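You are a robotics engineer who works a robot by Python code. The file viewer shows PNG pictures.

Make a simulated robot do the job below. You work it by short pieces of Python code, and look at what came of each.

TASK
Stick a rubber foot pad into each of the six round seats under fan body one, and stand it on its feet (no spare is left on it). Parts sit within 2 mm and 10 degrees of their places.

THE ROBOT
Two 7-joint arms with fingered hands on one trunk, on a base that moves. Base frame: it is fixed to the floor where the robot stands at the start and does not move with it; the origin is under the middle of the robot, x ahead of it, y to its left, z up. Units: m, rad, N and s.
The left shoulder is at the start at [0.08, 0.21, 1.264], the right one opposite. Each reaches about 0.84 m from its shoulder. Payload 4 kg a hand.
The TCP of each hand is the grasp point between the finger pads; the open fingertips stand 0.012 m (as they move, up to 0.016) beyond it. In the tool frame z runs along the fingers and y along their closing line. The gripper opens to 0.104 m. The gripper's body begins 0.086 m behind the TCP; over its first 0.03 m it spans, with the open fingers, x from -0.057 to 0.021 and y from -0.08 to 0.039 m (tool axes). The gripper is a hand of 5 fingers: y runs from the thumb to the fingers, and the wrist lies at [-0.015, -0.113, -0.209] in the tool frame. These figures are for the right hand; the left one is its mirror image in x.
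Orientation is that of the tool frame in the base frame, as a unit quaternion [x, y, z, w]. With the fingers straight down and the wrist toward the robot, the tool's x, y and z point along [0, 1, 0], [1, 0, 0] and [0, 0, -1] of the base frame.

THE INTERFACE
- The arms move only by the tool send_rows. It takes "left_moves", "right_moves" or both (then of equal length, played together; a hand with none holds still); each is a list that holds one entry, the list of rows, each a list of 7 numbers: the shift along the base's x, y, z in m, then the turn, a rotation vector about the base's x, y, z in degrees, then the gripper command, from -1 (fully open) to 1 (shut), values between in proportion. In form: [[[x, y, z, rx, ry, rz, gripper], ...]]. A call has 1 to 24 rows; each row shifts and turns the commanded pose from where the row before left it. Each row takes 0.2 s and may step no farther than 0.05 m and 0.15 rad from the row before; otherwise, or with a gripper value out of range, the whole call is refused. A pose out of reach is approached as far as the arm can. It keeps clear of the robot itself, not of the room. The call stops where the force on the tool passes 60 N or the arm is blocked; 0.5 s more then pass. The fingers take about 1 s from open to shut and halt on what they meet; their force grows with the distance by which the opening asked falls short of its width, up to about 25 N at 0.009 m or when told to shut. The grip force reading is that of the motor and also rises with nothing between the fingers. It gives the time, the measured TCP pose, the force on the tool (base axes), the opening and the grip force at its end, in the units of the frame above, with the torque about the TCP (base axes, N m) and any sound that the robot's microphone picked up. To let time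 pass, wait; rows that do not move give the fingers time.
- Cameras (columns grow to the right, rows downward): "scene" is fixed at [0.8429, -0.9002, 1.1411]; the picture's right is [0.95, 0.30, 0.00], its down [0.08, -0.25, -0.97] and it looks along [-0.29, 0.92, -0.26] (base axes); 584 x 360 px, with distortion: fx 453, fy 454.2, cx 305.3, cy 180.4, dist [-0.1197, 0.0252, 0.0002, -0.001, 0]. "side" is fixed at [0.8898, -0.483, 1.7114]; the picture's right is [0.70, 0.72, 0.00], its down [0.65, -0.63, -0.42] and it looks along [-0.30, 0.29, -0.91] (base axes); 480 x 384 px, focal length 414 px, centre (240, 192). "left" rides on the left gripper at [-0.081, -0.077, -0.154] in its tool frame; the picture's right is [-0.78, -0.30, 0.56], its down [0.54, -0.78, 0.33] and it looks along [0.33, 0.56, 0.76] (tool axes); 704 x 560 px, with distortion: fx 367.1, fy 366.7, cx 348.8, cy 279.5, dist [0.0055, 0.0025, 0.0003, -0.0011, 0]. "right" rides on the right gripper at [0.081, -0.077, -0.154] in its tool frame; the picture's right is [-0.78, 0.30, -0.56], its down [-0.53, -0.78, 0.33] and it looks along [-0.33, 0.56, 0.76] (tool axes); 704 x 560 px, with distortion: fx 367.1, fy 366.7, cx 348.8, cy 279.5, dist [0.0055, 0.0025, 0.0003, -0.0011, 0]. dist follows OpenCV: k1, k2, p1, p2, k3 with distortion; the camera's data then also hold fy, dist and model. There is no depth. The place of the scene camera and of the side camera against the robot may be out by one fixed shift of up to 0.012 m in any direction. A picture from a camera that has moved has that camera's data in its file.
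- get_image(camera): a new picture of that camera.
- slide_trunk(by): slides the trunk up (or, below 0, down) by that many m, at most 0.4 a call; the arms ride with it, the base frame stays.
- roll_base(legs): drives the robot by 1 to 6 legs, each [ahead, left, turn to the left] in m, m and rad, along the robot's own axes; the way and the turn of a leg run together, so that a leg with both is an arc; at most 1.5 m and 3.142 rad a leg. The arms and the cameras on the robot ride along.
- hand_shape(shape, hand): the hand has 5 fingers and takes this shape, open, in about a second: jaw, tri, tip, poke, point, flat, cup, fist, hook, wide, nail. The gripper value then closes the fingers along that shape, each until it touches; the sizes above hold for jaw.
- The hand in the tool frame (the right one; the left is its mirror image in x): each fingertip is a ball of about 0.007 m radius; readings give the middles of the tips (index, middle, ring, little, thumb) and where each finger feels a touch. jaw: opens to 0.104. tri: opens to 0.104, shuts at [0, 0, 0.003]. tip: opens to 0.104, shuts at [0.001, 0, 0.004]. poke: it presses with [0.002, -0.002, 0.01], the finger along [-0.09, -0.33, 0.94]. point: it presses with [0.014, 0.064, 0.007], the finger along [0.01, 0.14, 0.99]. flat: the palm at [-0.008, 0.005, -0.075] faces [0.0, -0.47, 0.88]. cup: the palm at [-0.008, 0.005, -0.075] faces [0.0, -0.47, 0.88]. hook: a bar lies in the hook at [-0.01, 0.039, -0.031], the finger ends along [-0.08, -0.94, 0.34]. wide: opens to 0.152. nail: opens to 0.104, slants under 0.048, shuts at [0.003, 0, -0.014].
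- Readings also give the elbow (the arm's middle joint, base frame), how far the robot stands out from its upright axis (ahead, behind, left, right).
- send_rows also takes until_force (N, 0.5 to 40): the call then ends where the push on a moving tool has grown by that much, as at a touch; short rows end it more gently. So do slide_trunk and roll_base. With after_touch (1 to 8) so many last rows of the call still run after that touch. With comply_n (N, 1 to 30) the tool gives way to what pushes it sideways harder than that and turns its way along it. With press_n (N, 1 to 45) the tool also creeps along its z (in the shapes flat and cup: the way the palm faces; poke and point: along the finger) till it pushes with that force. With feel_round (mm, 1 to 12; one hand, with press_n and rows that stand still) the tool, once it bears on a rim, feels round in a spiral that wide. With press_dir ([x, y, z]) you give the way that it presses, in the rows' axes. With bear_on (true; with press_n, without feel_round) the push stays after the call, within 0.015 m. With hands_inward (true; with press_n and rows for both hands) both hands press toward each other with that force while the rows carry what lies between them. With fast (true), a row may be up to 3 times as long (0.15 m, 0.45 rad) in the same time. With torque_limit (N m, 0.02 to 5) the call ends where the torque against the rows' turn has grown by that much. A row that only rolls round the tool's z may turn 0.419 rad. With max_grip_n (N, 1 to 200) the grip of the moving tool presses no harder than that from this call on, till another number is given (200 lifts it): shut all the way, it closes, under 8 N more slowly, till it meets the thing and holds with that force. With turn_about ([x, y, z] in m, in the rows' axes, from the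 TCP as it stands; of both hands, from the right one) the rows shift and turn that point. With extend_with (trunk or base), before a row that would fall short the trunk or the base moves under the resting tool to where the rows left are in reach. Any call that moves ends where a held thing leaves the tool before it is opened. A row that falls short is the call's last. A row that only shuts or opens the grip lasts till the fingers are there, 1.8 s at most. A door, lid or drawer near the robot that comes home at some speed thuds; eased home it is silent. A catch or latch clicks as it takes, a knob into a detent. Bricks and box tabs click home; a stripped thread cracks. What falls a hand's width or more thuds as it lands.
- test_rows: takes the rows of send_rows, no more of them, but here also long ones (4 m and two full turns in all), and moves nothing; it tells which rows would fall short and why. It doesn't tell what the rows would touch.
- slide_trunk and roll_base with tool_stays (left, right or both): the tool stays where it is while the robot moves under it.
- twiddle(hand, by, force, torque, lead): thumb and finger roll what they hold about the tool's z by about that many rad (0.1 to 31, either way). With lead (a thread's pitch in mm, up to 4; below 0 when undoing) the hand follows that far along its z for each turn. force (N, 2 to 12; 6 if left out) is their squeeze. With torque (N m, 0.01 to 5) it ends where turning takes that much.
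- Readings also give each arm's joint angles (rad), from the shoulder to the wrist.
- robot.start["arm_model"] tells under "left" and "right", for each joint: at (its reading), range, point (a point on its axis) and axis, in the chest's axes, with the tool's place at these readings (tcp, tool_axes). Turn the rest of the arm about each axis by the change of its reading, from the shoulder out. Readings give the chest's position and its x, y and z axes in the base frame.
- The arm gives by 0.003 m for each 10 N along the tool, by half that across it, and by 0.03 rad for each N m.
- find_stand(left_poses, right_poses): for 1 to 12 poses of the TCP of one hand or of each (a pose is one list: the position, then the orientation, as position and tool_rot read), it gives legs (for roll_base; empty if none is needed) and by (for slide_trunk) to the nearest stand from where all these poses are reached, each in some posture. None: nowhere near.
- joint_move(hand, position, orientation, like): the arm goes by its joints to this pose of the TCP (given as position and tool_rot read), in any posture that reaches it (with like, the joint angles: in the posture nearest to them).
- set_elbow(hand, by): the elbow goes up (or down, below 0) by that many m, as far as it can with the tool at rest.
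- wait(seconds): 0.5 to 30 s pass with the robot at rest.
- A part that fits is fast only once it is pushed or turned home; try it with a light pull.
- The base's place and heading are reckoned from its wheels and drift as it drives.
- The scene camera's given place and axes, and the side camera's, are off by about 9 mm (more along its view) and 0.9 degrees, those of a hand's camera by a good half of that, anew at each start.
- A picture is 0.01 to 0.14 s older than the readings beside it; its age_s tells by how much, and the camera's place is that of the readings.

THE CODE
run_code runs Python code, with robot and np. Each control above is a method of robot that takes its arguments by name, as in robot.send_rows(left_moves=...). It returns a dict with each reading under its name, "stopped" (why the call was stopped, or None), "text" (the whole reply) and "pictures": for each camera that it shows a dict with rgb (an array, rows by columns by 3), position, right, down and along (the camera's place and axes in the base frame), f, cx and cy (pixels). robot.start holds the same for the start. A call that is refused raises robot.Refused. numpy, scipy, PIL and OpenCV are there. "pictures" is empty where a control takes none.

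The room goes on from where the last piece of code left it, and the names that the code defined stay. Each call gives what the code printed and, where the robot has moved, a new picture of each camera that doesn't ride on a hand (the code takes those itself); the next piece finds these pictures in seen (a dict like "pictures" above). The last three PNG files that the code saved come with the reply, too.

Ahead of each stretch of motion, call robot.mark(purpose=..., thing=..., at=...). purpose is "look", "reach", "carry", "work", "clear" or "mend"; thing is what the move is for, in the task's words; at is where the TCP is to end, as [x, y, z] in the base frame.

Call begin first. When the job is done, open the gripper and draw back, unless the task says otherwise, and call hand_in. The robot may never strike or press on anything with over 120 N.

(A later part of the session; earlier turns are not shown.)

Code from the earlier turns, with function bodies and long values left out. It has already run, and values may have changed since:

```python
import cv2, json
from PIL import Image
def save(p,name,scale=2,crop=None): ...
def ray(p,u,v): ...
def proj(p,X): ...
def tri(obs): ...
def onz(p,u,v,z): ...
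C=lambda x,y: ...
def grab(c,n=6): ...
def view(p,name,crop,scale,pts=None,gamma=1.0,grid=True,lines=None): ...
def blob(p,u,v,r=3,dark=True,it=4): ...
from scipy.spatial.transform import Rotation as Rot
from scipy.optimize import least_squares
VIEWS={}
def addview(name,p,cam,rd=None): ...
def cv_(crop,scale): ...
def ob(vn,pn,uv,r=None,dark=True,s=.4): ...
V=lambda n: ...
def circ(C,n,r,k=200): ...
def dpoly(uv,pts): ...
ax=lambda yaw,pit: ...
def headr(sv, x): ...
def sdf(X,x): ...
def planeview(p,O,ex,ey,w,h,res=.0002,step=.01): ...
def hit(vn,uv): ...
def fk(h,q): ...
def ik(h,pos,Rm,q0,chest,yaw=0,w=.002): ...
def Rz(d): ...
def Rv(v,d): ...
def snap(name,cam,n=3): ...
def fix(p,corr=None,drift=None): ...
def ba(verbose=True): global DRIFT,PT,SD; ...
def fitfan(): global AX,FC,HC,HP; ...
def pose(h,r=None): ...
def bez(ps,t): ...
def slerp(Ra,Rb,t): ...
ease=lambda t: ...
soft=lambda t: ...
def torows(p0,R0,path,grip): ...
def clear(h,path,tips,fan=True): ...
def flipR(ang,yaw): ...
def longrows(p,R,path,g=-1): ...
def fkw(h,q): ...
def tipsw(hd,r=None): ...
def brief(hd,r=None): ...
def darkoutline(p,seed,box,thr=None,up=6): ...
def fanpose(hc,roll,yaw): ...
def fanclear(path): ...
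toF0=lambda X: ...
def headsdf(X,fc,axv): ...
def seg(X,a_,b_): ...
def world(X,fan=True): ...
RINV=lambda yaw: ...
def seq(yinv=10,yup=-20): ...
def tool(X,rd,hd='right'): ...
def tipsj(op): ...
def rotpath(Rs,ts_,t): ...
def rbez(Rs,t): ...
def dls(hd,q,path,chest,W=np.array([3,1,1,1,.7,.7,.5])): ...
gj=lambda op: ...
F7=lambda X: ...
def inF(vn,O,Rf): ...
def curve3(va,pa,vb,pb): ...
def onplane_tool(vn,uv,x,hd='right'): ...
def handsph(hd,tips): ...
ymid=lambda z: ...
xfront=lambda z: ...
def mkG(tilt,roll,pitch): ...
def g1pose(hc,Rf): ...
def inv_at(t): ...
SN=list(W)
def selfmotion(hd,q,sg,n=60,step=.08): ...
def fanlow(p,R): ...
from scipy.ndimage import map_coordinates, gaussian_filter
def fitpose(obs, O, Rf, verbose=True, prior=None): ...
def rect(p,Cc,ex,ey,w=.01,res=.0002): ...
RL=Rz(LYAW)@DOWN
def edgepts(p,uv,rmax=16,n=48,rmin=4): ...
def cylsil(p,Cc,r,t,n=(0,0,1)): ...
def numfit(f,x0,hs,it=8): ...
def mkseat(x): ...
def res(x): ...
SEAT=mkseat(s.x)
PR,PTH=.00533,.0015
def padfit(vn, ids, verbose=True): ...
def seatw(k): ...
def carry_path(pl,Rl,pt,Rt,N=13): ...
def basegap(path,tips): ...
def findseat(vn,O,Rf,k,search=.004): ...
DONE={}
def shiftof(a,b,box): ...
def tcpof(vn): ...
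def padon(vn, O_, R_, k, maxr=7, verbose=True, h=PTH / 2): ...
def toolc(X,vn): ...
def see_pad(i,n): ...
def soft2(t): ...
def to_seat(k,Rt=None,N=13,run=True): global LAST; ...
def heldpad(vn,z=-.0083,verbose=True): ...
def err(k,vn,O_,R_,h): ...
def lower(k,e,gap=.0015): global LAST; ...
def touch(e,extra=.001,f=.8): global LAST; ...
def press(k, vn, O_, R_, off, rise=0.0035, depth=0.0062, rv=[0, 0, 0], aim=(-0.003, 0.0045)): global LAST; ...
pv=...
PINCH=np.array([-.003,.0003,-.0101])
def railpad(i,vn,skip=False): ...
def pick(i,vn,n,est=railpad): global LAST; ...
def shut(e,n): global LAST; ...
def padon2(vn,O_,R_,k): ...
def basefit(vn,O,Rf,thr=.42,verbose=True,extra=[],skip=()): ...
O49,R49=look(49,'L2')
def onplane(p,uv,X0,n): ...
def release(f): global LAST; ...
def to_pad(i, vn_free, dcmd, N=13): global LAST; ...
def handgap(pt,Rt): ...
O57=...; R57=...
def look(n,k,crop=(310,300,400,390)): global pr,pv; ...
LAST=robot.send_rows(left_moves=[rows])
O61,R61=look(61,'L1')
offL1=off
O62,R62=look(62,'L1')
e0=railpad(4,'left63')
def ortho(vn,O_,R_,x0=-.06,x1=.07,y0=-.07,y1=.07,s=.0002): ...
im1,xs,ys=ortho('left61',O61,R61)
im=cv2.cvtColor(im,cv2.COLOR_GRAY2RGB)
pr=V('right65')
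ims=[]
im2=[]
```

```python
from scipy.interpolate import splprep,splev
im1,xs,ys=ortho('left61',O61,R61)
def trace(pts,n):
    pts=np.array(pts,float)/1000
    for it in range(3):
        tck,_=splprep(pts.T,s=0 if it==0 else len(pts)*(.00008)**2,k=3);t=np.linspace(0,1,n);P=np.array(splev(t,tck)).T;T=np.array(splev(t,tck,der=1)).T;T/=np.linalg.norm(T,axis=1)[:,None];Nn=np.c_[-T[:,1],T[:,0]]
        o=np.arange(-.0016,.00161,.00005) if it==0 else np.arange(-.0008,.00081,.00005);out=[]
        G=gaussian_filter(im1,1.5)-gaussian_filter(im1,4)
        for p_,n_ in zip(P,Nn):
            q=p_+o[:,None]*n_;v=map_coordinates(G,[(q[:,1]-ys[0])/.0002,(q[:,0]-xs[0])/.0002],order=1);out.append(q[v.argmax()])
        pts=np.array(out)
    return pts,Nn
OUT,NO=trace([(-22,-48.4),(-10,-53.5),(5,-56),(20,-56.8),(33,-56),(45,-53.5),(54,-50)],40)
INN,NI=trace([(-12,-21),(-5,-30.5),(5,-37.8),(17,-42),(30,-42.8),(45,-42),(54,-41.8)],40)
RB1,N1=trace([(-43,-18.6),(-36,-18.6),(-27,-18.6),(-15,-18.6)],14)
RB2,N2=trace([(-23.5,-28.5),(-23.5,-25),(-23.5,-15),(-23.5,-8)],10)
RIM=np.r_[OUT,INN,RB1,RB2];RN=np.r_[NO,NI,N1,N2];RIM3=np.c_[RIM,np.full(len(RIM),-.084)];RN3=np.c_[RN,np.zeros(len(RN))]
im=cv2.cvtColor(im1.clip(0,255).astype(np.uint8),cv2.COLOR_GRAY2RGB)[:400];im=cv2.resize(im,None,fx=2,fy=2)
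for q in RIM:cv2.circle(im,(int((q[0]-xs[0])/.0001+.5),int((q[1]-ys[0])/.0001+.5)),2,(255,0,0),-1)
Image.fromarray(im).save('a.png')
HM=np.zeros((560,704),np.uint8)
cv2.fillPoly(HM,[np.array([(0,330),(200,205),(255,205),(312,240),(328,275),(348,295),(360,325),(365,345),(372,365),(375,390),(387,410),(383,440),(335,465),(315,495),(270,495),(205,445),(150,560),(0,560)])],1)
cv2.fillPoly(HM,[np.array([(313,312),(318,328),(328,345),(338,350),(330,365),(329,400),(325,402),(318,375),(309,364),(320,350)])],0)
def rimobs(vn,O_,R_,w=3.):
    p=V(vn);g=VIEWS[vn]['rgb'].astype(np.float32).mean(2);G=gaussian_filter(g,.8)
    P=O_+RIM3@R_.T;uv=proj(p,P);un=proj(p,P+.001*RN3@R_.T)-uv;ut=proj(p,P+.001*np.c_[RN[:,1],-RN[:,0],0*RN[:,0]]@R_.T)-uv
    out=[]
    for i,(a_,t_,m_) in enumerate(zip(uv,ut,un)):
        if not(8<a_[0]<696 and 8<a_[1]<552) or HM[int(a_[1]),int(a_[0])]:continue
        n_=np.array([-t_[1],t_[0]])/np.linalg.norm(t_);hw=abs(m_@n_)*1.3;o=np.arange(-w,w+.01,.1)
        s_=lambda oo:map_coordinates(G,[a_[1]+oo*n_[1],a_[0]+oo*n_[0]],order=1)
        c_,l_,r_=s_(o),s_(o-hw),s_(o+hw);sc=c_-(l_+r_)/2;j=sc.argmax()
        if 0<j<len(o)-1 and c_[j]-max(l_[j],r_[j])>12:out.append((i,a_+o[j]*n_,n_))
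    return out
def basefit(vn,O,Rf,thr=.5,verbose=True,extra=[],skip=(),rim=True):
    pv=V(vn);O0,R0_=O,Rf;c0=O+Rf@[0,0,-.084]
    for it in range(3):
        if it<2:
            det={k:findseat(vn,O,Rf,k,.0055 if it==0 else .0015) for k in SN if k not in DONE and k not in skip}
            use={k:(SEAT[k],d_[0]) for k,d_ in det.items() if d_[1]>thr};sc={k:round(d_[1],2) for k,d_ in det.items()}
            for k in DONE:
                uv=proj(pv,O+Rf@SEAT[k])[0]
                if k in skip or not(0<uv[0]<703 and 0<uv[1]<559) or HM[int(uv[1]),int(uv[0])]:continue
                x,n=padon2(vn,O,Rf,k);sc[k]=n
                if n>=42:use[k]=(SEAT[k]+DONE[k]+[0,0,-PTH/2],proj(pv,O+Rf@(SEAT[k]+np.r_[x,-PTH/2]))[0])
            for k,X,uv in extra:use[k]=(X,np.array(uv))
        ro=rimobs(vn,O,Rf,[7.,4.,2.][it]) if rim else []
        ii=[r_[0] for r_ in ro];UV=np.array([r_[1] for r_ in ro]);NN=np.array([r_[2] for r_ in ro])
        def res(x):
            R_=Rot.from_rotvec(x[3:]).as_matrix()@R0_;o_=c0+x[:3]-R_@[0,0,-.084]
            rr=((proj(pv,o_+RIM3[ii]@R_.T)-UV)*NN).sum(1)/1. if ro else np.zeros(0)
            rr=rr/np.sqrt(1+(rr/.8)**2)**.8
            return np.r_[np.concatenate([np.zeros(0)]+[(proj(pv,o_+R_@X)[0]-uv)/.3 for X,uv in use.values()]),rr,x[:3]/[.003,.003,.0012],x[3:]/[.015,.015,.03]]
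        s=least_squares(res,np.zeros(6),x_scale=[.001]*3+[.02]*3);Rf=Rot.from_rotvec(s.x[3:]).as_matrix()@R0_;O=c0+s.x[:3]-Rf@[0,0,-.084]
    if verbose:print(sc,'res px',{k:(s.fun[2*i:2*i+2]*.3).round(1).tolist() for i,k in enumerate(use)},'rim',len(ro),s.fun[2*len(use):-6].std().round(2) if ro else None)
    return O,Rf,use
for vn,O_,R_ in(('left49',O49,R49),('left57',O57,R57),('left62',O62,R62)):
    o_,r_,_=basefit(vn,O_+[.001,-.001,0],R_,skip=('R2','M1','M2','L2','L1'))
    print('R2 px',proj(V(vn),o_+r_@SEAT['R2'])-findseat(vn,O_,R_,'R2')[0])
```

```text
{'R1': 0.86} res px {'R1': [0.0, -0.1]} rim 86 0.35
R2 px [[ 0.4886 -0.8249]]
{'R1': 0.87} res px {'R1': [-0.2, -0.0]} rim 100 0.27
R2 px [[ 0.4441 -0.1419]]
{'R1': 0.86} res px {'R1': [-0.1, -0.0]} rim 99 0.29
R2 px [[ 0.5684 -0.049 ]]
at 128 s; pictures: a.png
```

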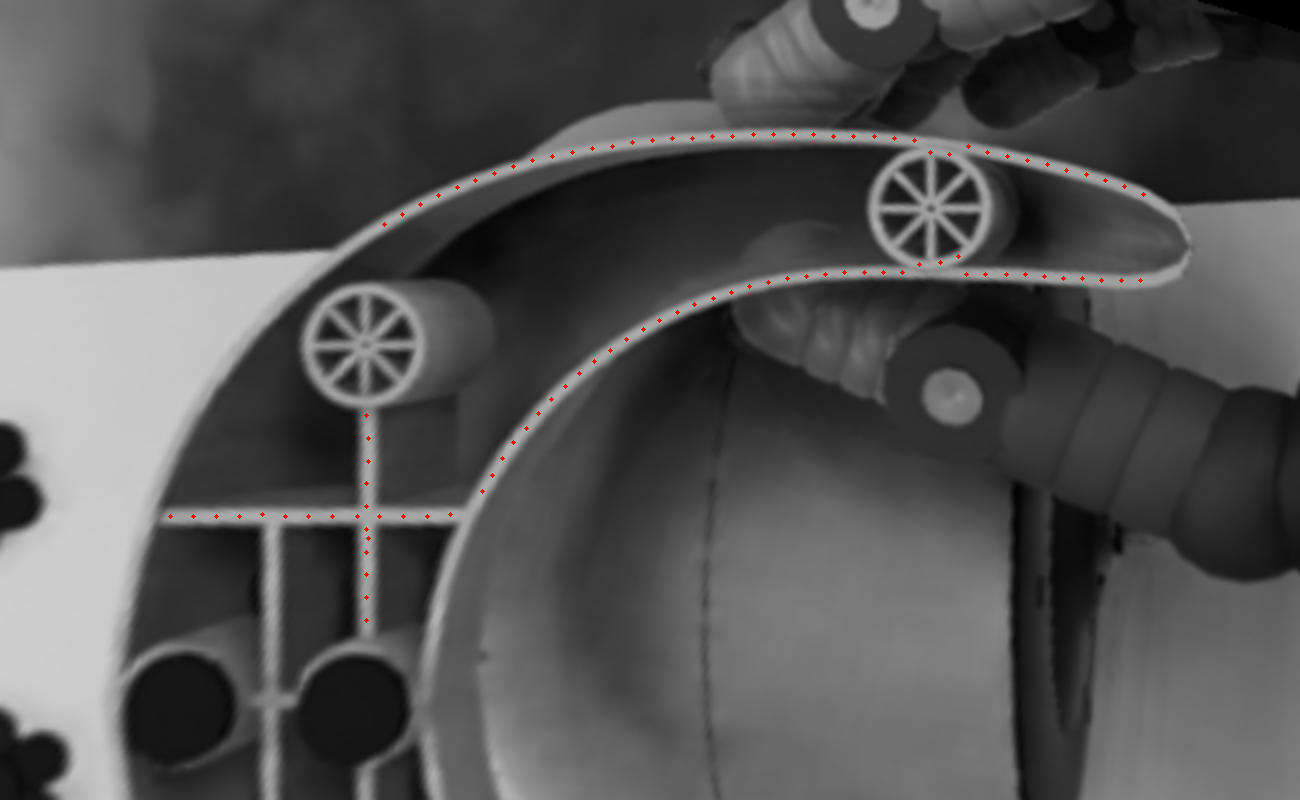

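```python
OF,RF=(O61+O62)/2,slerp(R61,R62,.5)
HOV=np.array([-.0022,-.0005,.004])
to_seat('R2')
def show(n,O_,R_,k,name='b.png'):
    p=V('left%s'%n);view(p,name,(270,230,450,560),3,gamma=.8,pts=list(O_+RIM3@R_.T),lines=[circ(O_+R_@SEAT[j],R_[:,2],.0062) for j in SN])
O66,R66=look(66,'R2');h=heldpad('left66');e=err('R2','left66',O66,R66,h);show(66,O66,R66,'R2')
```

```text
t 131.8 stop None {'position': [0.7245, -0.4436, 0.9262], 'tool_rot': [0.605, 0.796, 0.0, -0.001], 'wrist_force': [-0.6, -1.4, -0.3], 'ft_torque': [-0.02, 0.0, -0.01], 'opening': 0.0041, 'grip_force': 2.5, 'fingertips': [[-0.0045, 0.0065, -0.0122], [0.009, -0.004, -0.0526], [0.026, -0.0063, -0.0617], [0.0371, -0.0069, -0.0659], [-0.0027, -0.0127, -0.0156]], 'touch': [[-0.0042, 0.002, -0.0077], None, None, None, [-0.0034, -0.0085, -0.0081]], 'joint angles': [-0.922, 0.899, -0.162, 0.859, -0.494, -1.569, 1.271], "joints allow a turn about the tool's z of": [2.443, -0.524]} {}
{'R1': 0.83, 'R2': 0.57, 'M1': 34, 'L1': 71} res px {'R1': [0.3, 0.0], 'R2': [0.1, -0.1], 'L1': [-0.0, -0.0]} rim 46 0.39
R2 [-4.2 -0.8  4. ] world [ 0.7255 -0.4473  0.9211] [ 0.023 -0.033 -0.999]
held pad [-3.47 -1.79] 37 / 45 0.28 px [353.5 354.6]
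to go (tool) mm [-1.29  1.53 10.56]
at 132 s; pictures: scene, side, a.png, c.png, b.png
```

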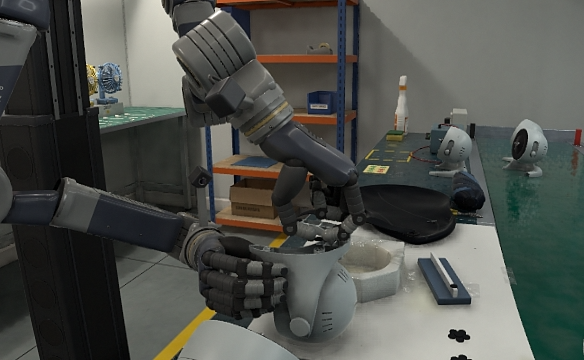

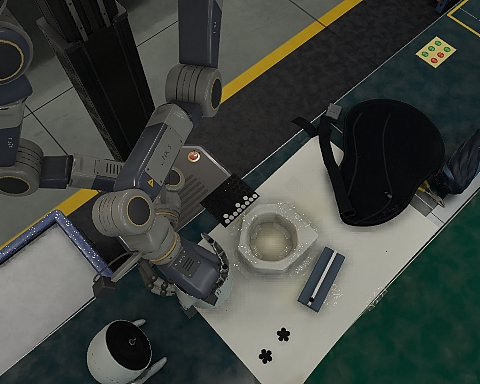

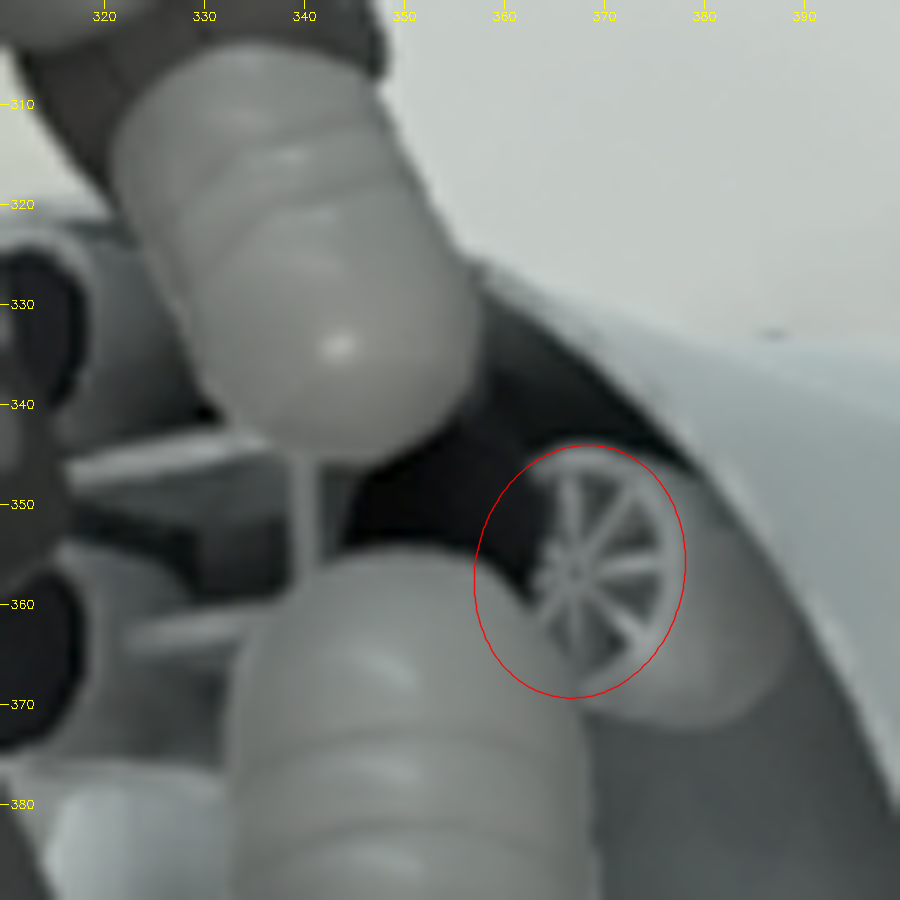

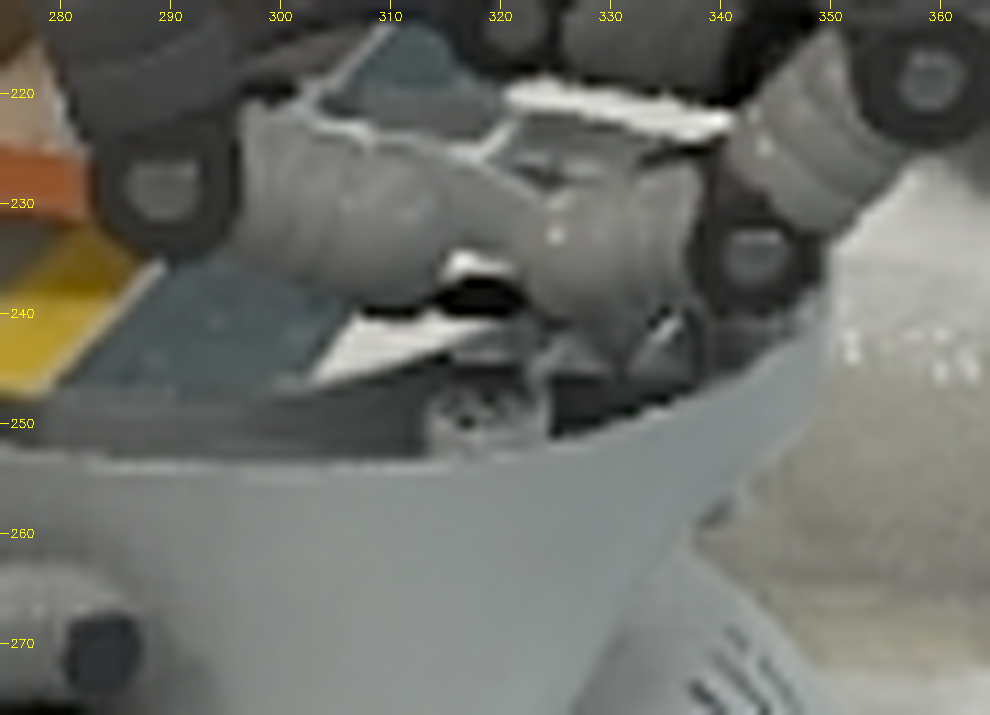

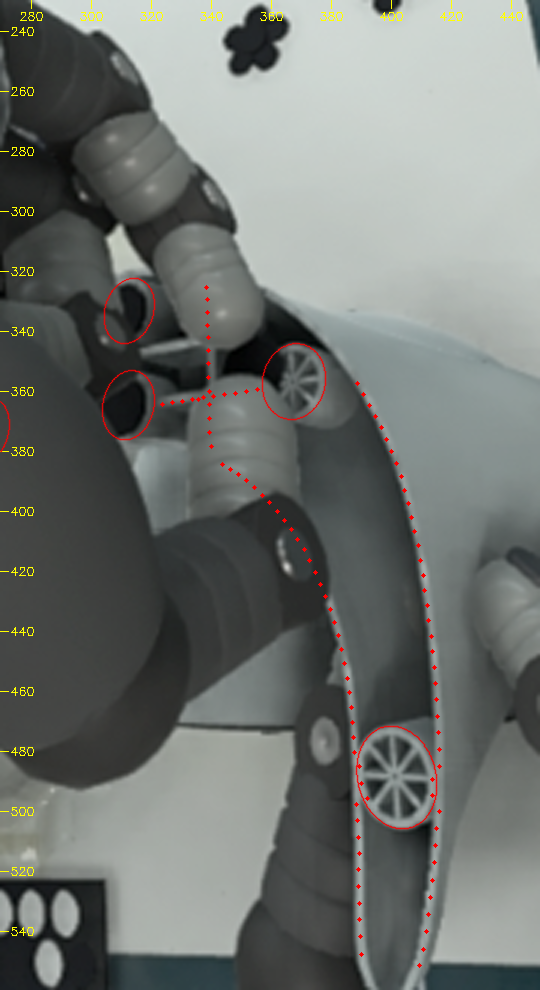

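```python
LAND=np.array([.0009,.0004])
def err(k,vn,O_,R_,h):
    e=toolc(O_+R_@SEAT[k],vn)-np.r_[h+LAND,-.006];print('to go (tool) mm',(e*1000).round(2));return e
def showpad(vn,h,name):
    p=V(vn);pc,Rc=tcpof(vn);q=dict(p);q['rgb']=np.clip(p['rgb'].astype(float)*3.5,0,255).astype(np.uint8)
    im=view(q,None,(335,335,375,370),18);im2=im.copy()
    for u,v in cylsil(p,pc+Rc@np.r_[h,-.0083],PR,PTH,-Rc[:,2]): cv2.circle(im2,(int((u-335+.5)*18),int((v-335+.5)*18)),2,(255,0,0),-1)
    Image.fromarray(np.hstack([im,im2])).save(name)
h66=h;OF,RF=O66,R66
e=err('R2','left66',O66,R66,h66)
lower('R2',e)
O67,R67=look(67,'R2');h=heldpad('left67');e=err('R2','left67',O67,R67,h66);showpad('left66',h66,'b.png')
```

```text
to go (tool) mm [-1.59  0.63  9.96]
t 132.7 stop None {'position': [0.7266, -0.4459, 0.9169], 'tool_rot': [0.605, 0.796, 0.0, -0.001], 'wrist_force': [0.4, -0.4, -0.6], 'ft_torque': [0.0, 0.0, 0.03], 'opening': 0.0041, 'grip_force': 2.6, 'fingertips': [[-0.0045, 0.0065, -0.0122], [0.009, -0.004, -0.0526], [0.026, -0.0063, -0.0617], [0.0371, -0.0069, -0.0659], [-0.0027, -0.0127, -0.0156]], 'touch': [[-0.0038, 0.0017, -0.0082], None, None, None, [-0.0033, -0.009, -0.008]], 'joint angles': [-0.923, 0.897, -0.164, 0.834, -0.494, -1.546, 1.285], "joints allow a turn about the tool's z of": [2.443, -0.524]} {}
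{'R1': 0.85, 'R2': 0.18, 'L1': 72} res px {'R1': [0.4, -0.0], 'L1': [-0.0, -0.1]} rim 42 0.32
R2 [-3.6 -1.6 -3.6] world [ 0.7259 -0.4485  0.9219] [ 0.012 -0.038 -0.999]
held pad [-3.74 -1.82] 32 / 36 0.3 px [353.9 354.3]
to go (tool) mm [-1.06 -0.19  2.39]
at 133 s; pictures: scene, side, a.png, c.png, b.png
```

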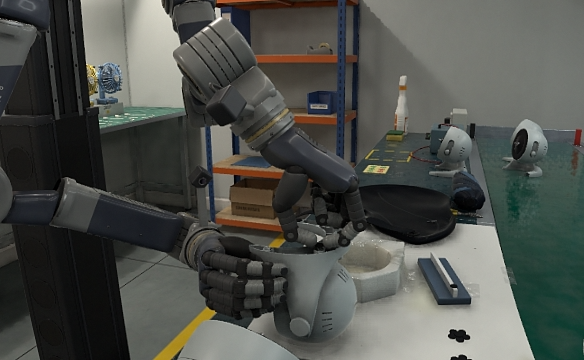

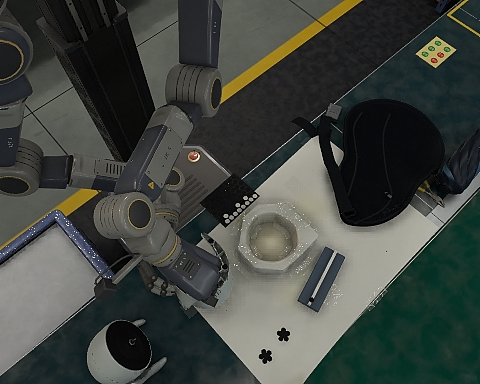

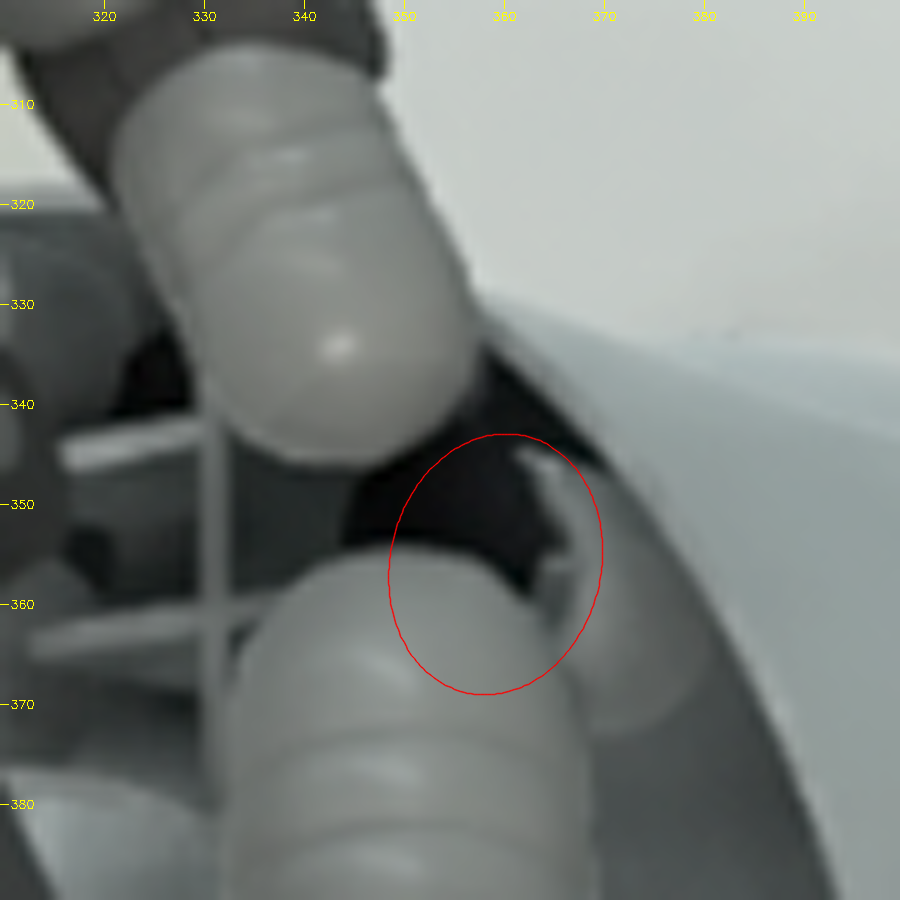

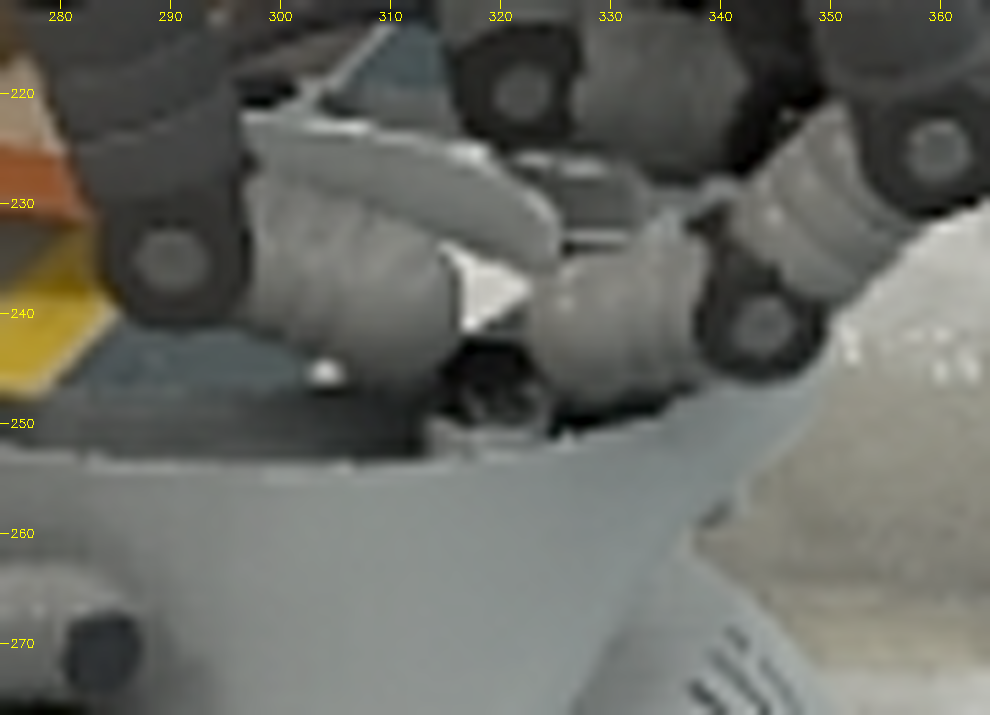

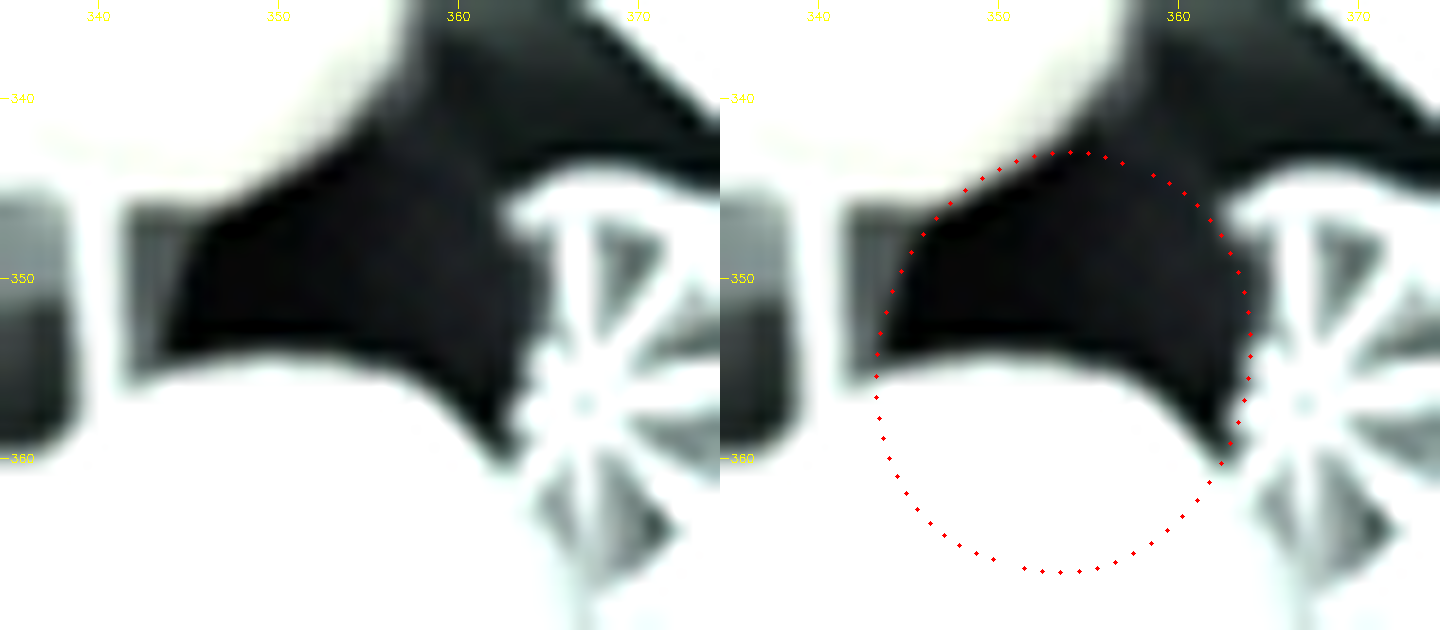

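```python
OF,RF=O67,R67
touch(e,extra=.001,f=.7)
O68,R68=look(68,'R2');h=heldpad('left68');e=err('R2','left68',O68,R68,h66);print('seat px',proj(pv,O68+R68@SEAT['R2']))
```

```text
t 133.6 stop None {'position': [0.7246, -0.4465, 0.9136], 'tool_rot': [0.605, 0.796, 0.0, -0.001], 'wrist_force': [-0.2, -1.1, -1.0], 'mean force': [0.05, -0.17, -0.05], 'ft_torque': [0.0, -0.02, 0.0], 'opening': 0.0041, 'grip_force': 3.2, 'fingertips': [[-0.0045, 0.0065, -0.0122], [0.009, -0.004, -0.0526], [0.026, -0.0063, -0.0617], [0.0371, -0.0069, -0.0659], [-0.0027, -0.0127, -0.0156]], 'touch': [[-0.0039, 0.002, -0.0085], None, None, None, [-0.0034, -0.0092, -0.0081]], 'joint angles': [-0.923, 0.895, -0.164, 0.827, -0.496, -1.539, 1.29], "joints allow a turn about the tool's z of": [2.443, -0.524]} {}
{'R1': 0.85, 'R2': 0.13, 'L1': 72} res px {'R1': [0.4, -0.0], 'L1': [0.0, -0.0]} rim 45 0.28
R2 [-3.6 -1.2 -7.5] world [ 0.7235 -0.4478  0.9223] [ 0.003 -0.039 -0.999]
held pad [-3.71 -1.8 ] 33 / 46 0.25 px [353.9 354.3]
to go (tool) mm [-1.07  0.16 -1.54]
seat px [[354.2546 353.6196]]
at 134 s; pictures: scene, side, a.png, b.png, c.png
```

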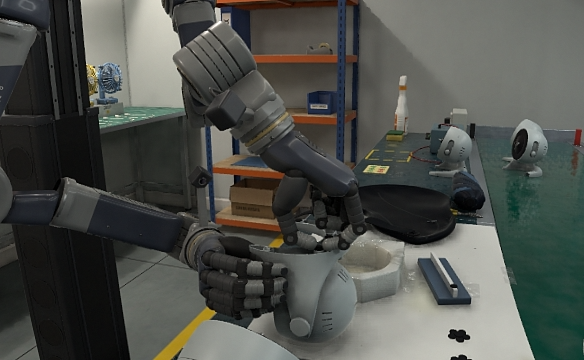

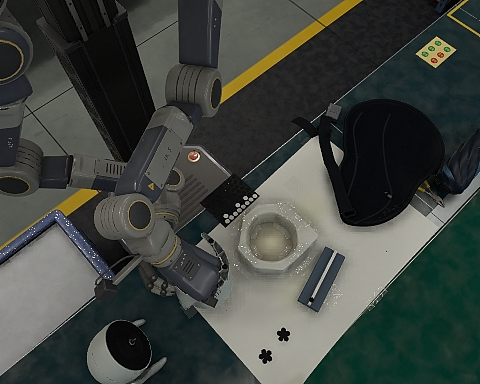

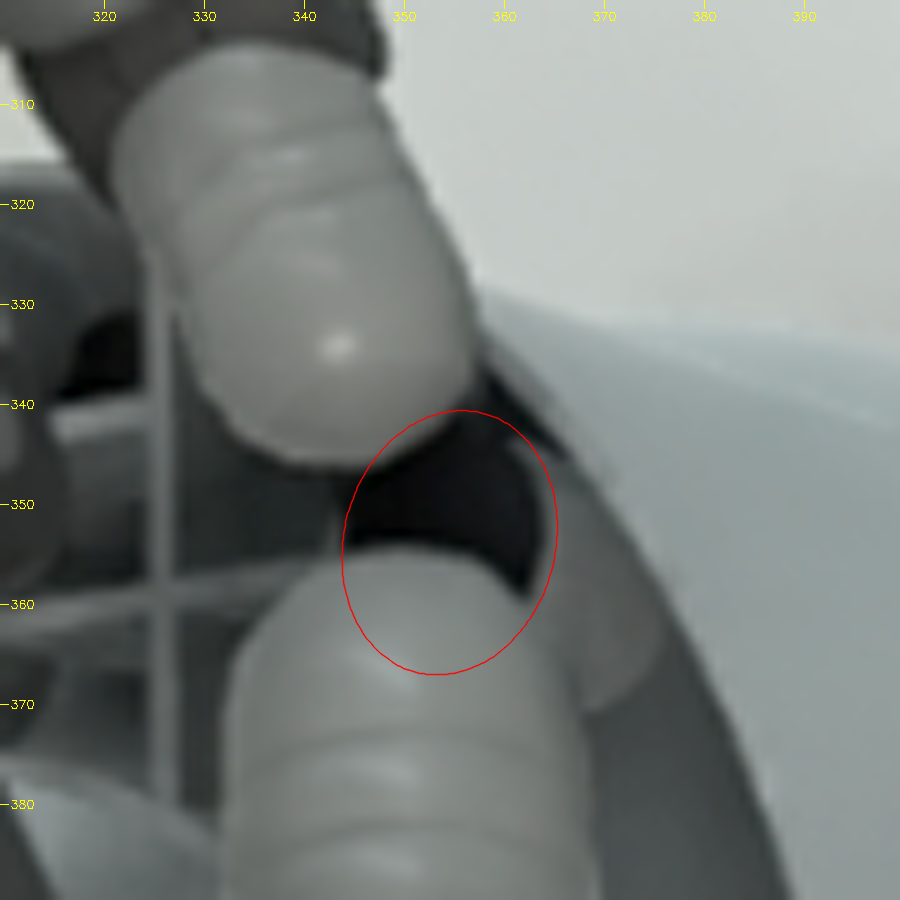

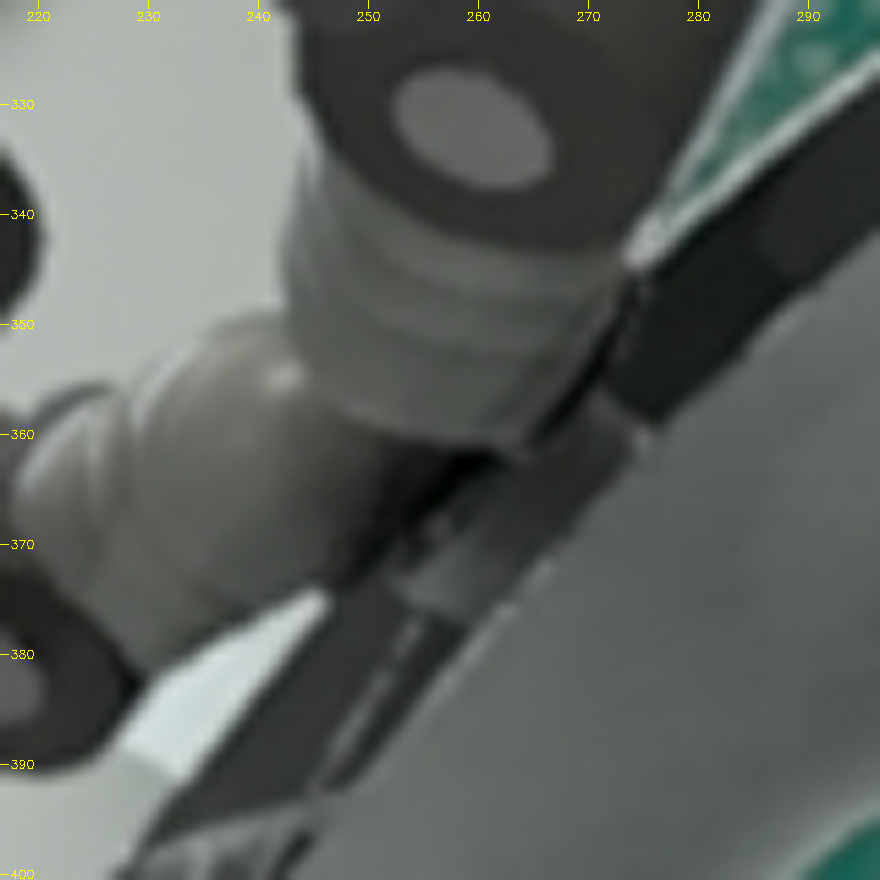

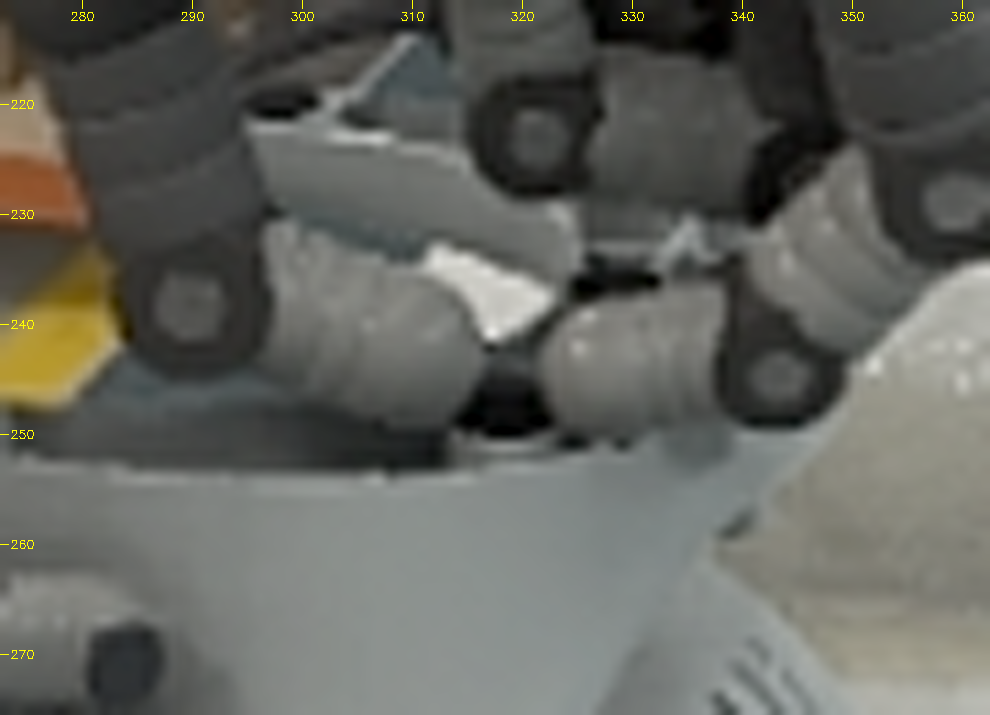

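```python
OF,RF=O66,R66
d=RL@np.array([.0003,.0006,0])
LAST=robot.send_rows(left_moves=[[[*map(float,d),0,0,0,1],[0,0,-.0026,0,0,0,1],[0,0,0,0,0,0,1],[0,0,0,0,0,0,1]]]);brief('left')
O69,R69=look(69,'R2');h=heldpad('left69');print('seat px',proj(pv,O69+R69@SEAT['R2']))
```

```text
t 134.5 stop None {'position': [0.7259, -0.446, 0.9132], 'tool_rot': [0.606, 0.795, 0.0, 0.001], 'wrist_force': [-0.8, -0.6, 2.2], 'mean force': [-0.17, -0.32, 3.41], 'ft_torque': [-0.02, -0.01, 0.01], 'opening': 0.0044, 'grip_force': 3.4, 'fingertips': [[-0.0048, 0.0069, -0.0136], [0.009, -0.004, -0.0526], [0.026, -0.0063, -0.0617], [0.0371, -0.0069, -0.0659], [-0.0027, -0.0127, -0.0156]], 'touch': [[-0.0047, 0.0026, -0.0084], None, None, None, [-0.0041, -0.008, -0.0084]], 'joint angles': [-0.922, 0.895, -0.164, 0.822, -0.496, -1.531, 1.292], "joints allow a turn about the tool's z of": [2.443, -0.524]} {}
{'R1': 0.85, 'R2': 0.14, 'L1': 71} res px {'R1': [0.4, -0.0], 'L1': [0.0, -0.1]} rim 43 0.32
R2 [-3.5 -1.8 -8.1] world [ 0.7266 -0.4486  0.9218] [ 0.007 -0.031 -1.   ]
held pad [-4.49 -2.3 ] 20 / 31 0.23 px [355.5 354.5]
seat px [[353.6932 354.6512]]
at 135 s; pictures: scene, side, a.png, b.png, c.png
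```

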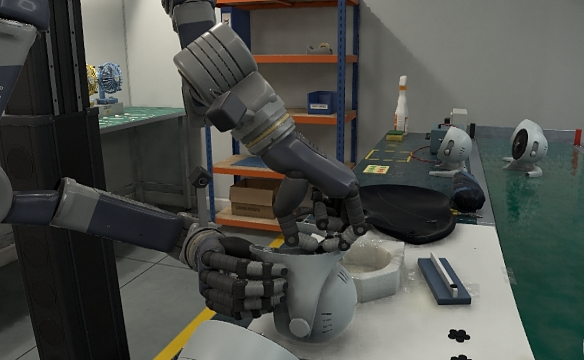

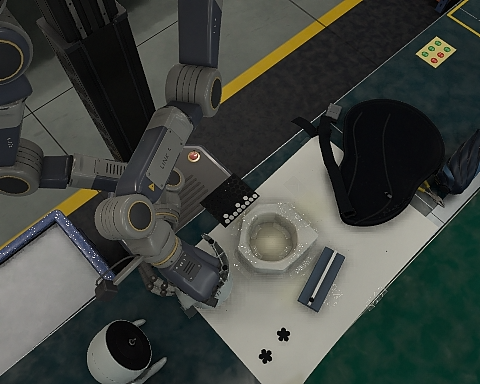

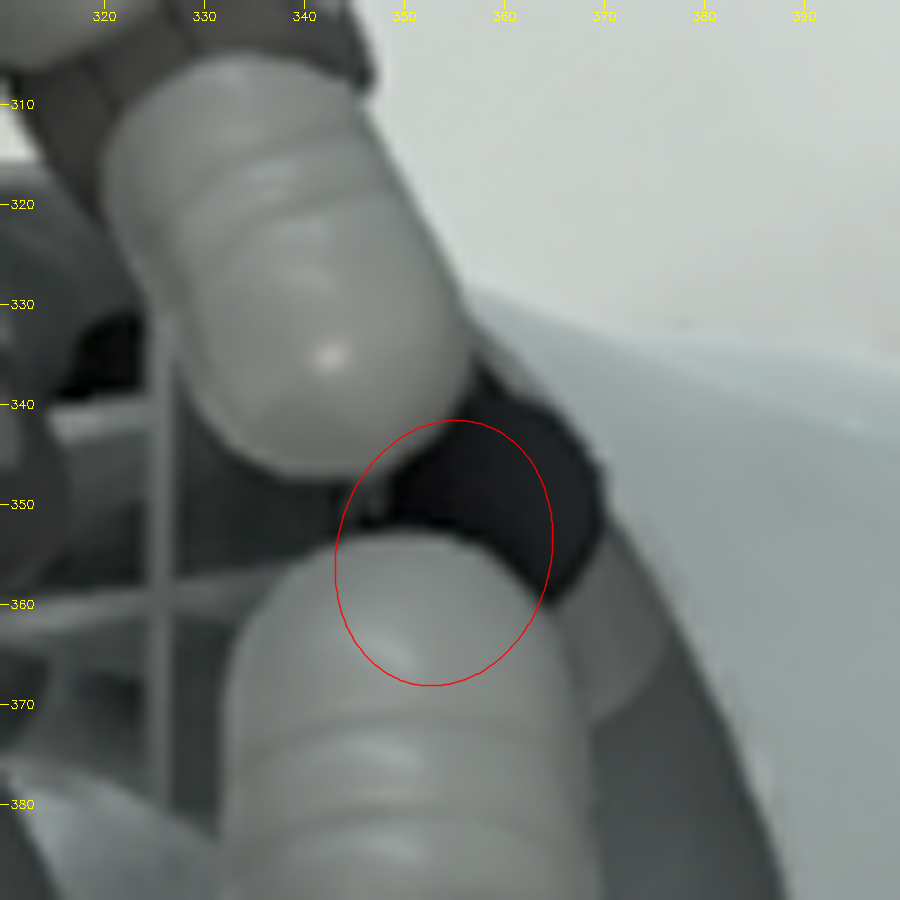

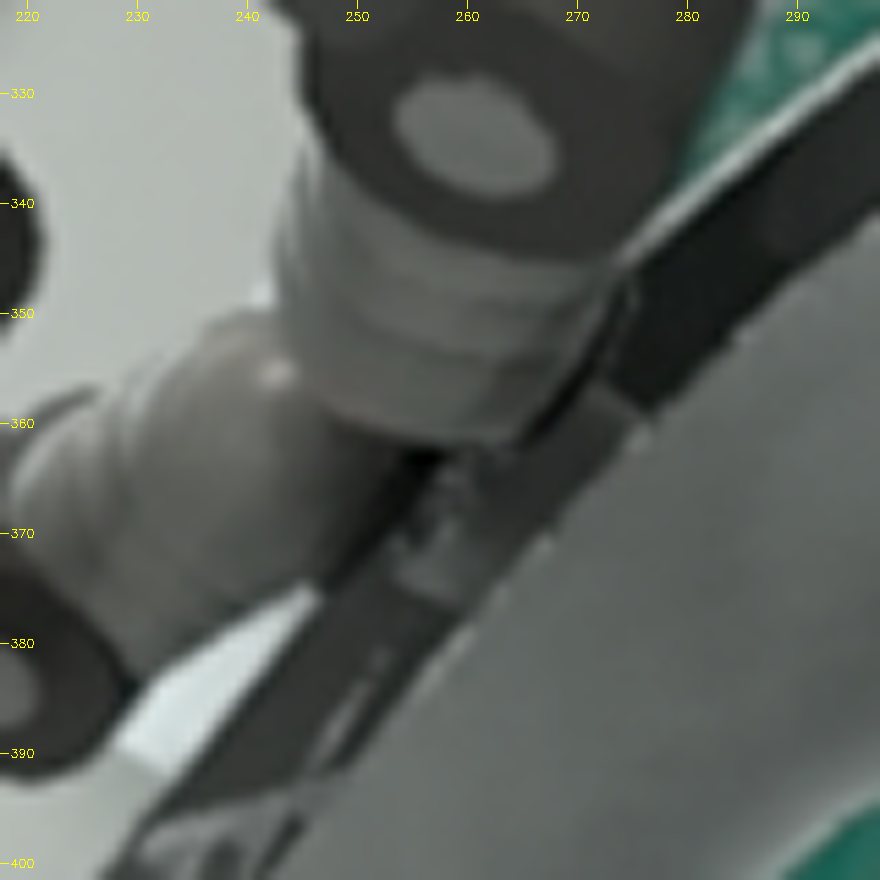

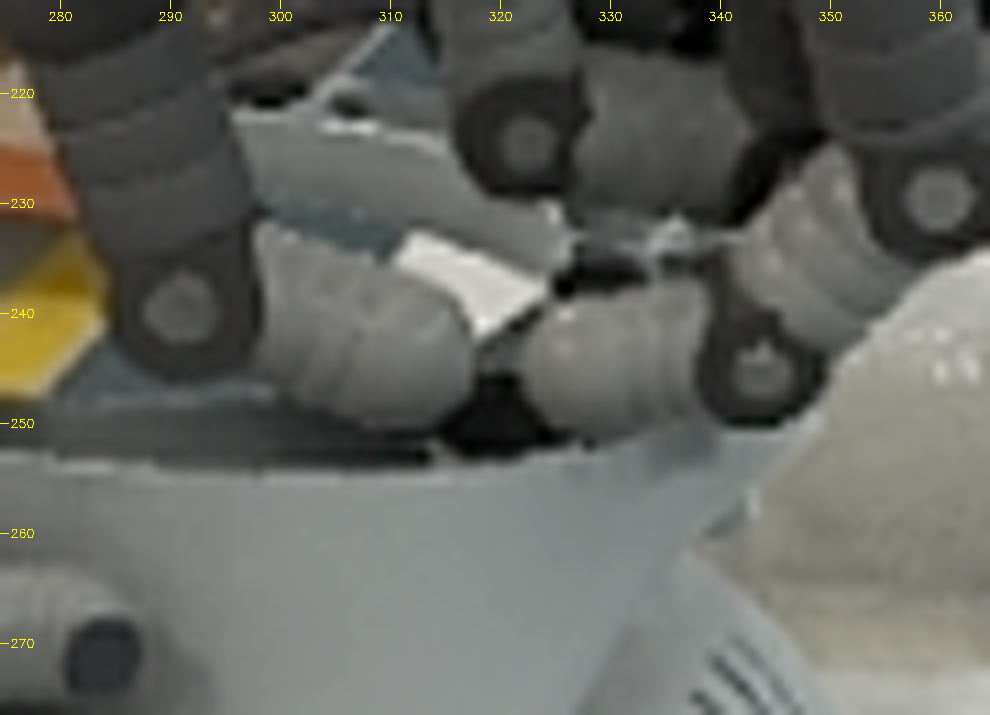

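```python
OF,RF=O69,R69
pl,Rl=pose('left');robot.mark(purpose='mend',thing='rubber foot pad',at=[float(v) for v in pl+[0,0,.005]])
g=gj(.012)
LAST=robot.send_rows(left_moves=[[[0,0,.0006,0,0,0,g],[0,0,.0005,0,0,0,g],[0,0,.0055,0,0,0,g],[0,0,0,0,0,0,g]]]);brief('left')
O70,R70=look(70,'R2');print(padon2('left70',O70,R70,'R2'))
```

```text
t 136.4 stop None {'position': [0.7269, -0.4449, 0.9169], 'tool_rot': [0.606, 0.796, -0.001, -0.001], 'wrist_force': [0.4, -0.2, 0.8], 'ft_torque': [0.0, 0.01, 0.01], 'opening': 0.0129, 'grip_force': 0.1, 'fingertips': [[-0.0032, 0.0128, -0.0147], [0.0088, -0.0036, -0.051], [0.0252, -0.0067, -0.0584], [0.0369, -0.0076, -0.0645], [-0.0016, -0.0154, -0.0158]], 'joint angles': [-0.922, 0.897, -0.162, 0.833, -0.494, -1.545, 1.283], "joints allow a turn about the tool's z of": [2.443, -0.524]} {}
{'R1': 0.85, 'R2': 0.22, 'L1': 72} res px {'R1': [0.3, -0.0], 'L1': [-0.0, -0.0]} rim 45 0.32
R2 [-4.1 -2.4 -5. ] world [ 0.7255 -0.4488  0.9221] [ 0.006 -0.039 -0.999]
(array([-0.0009, -0.0035]), 41)
at 136 s; pictures: scene, side, a.png, b.png, c.png
```

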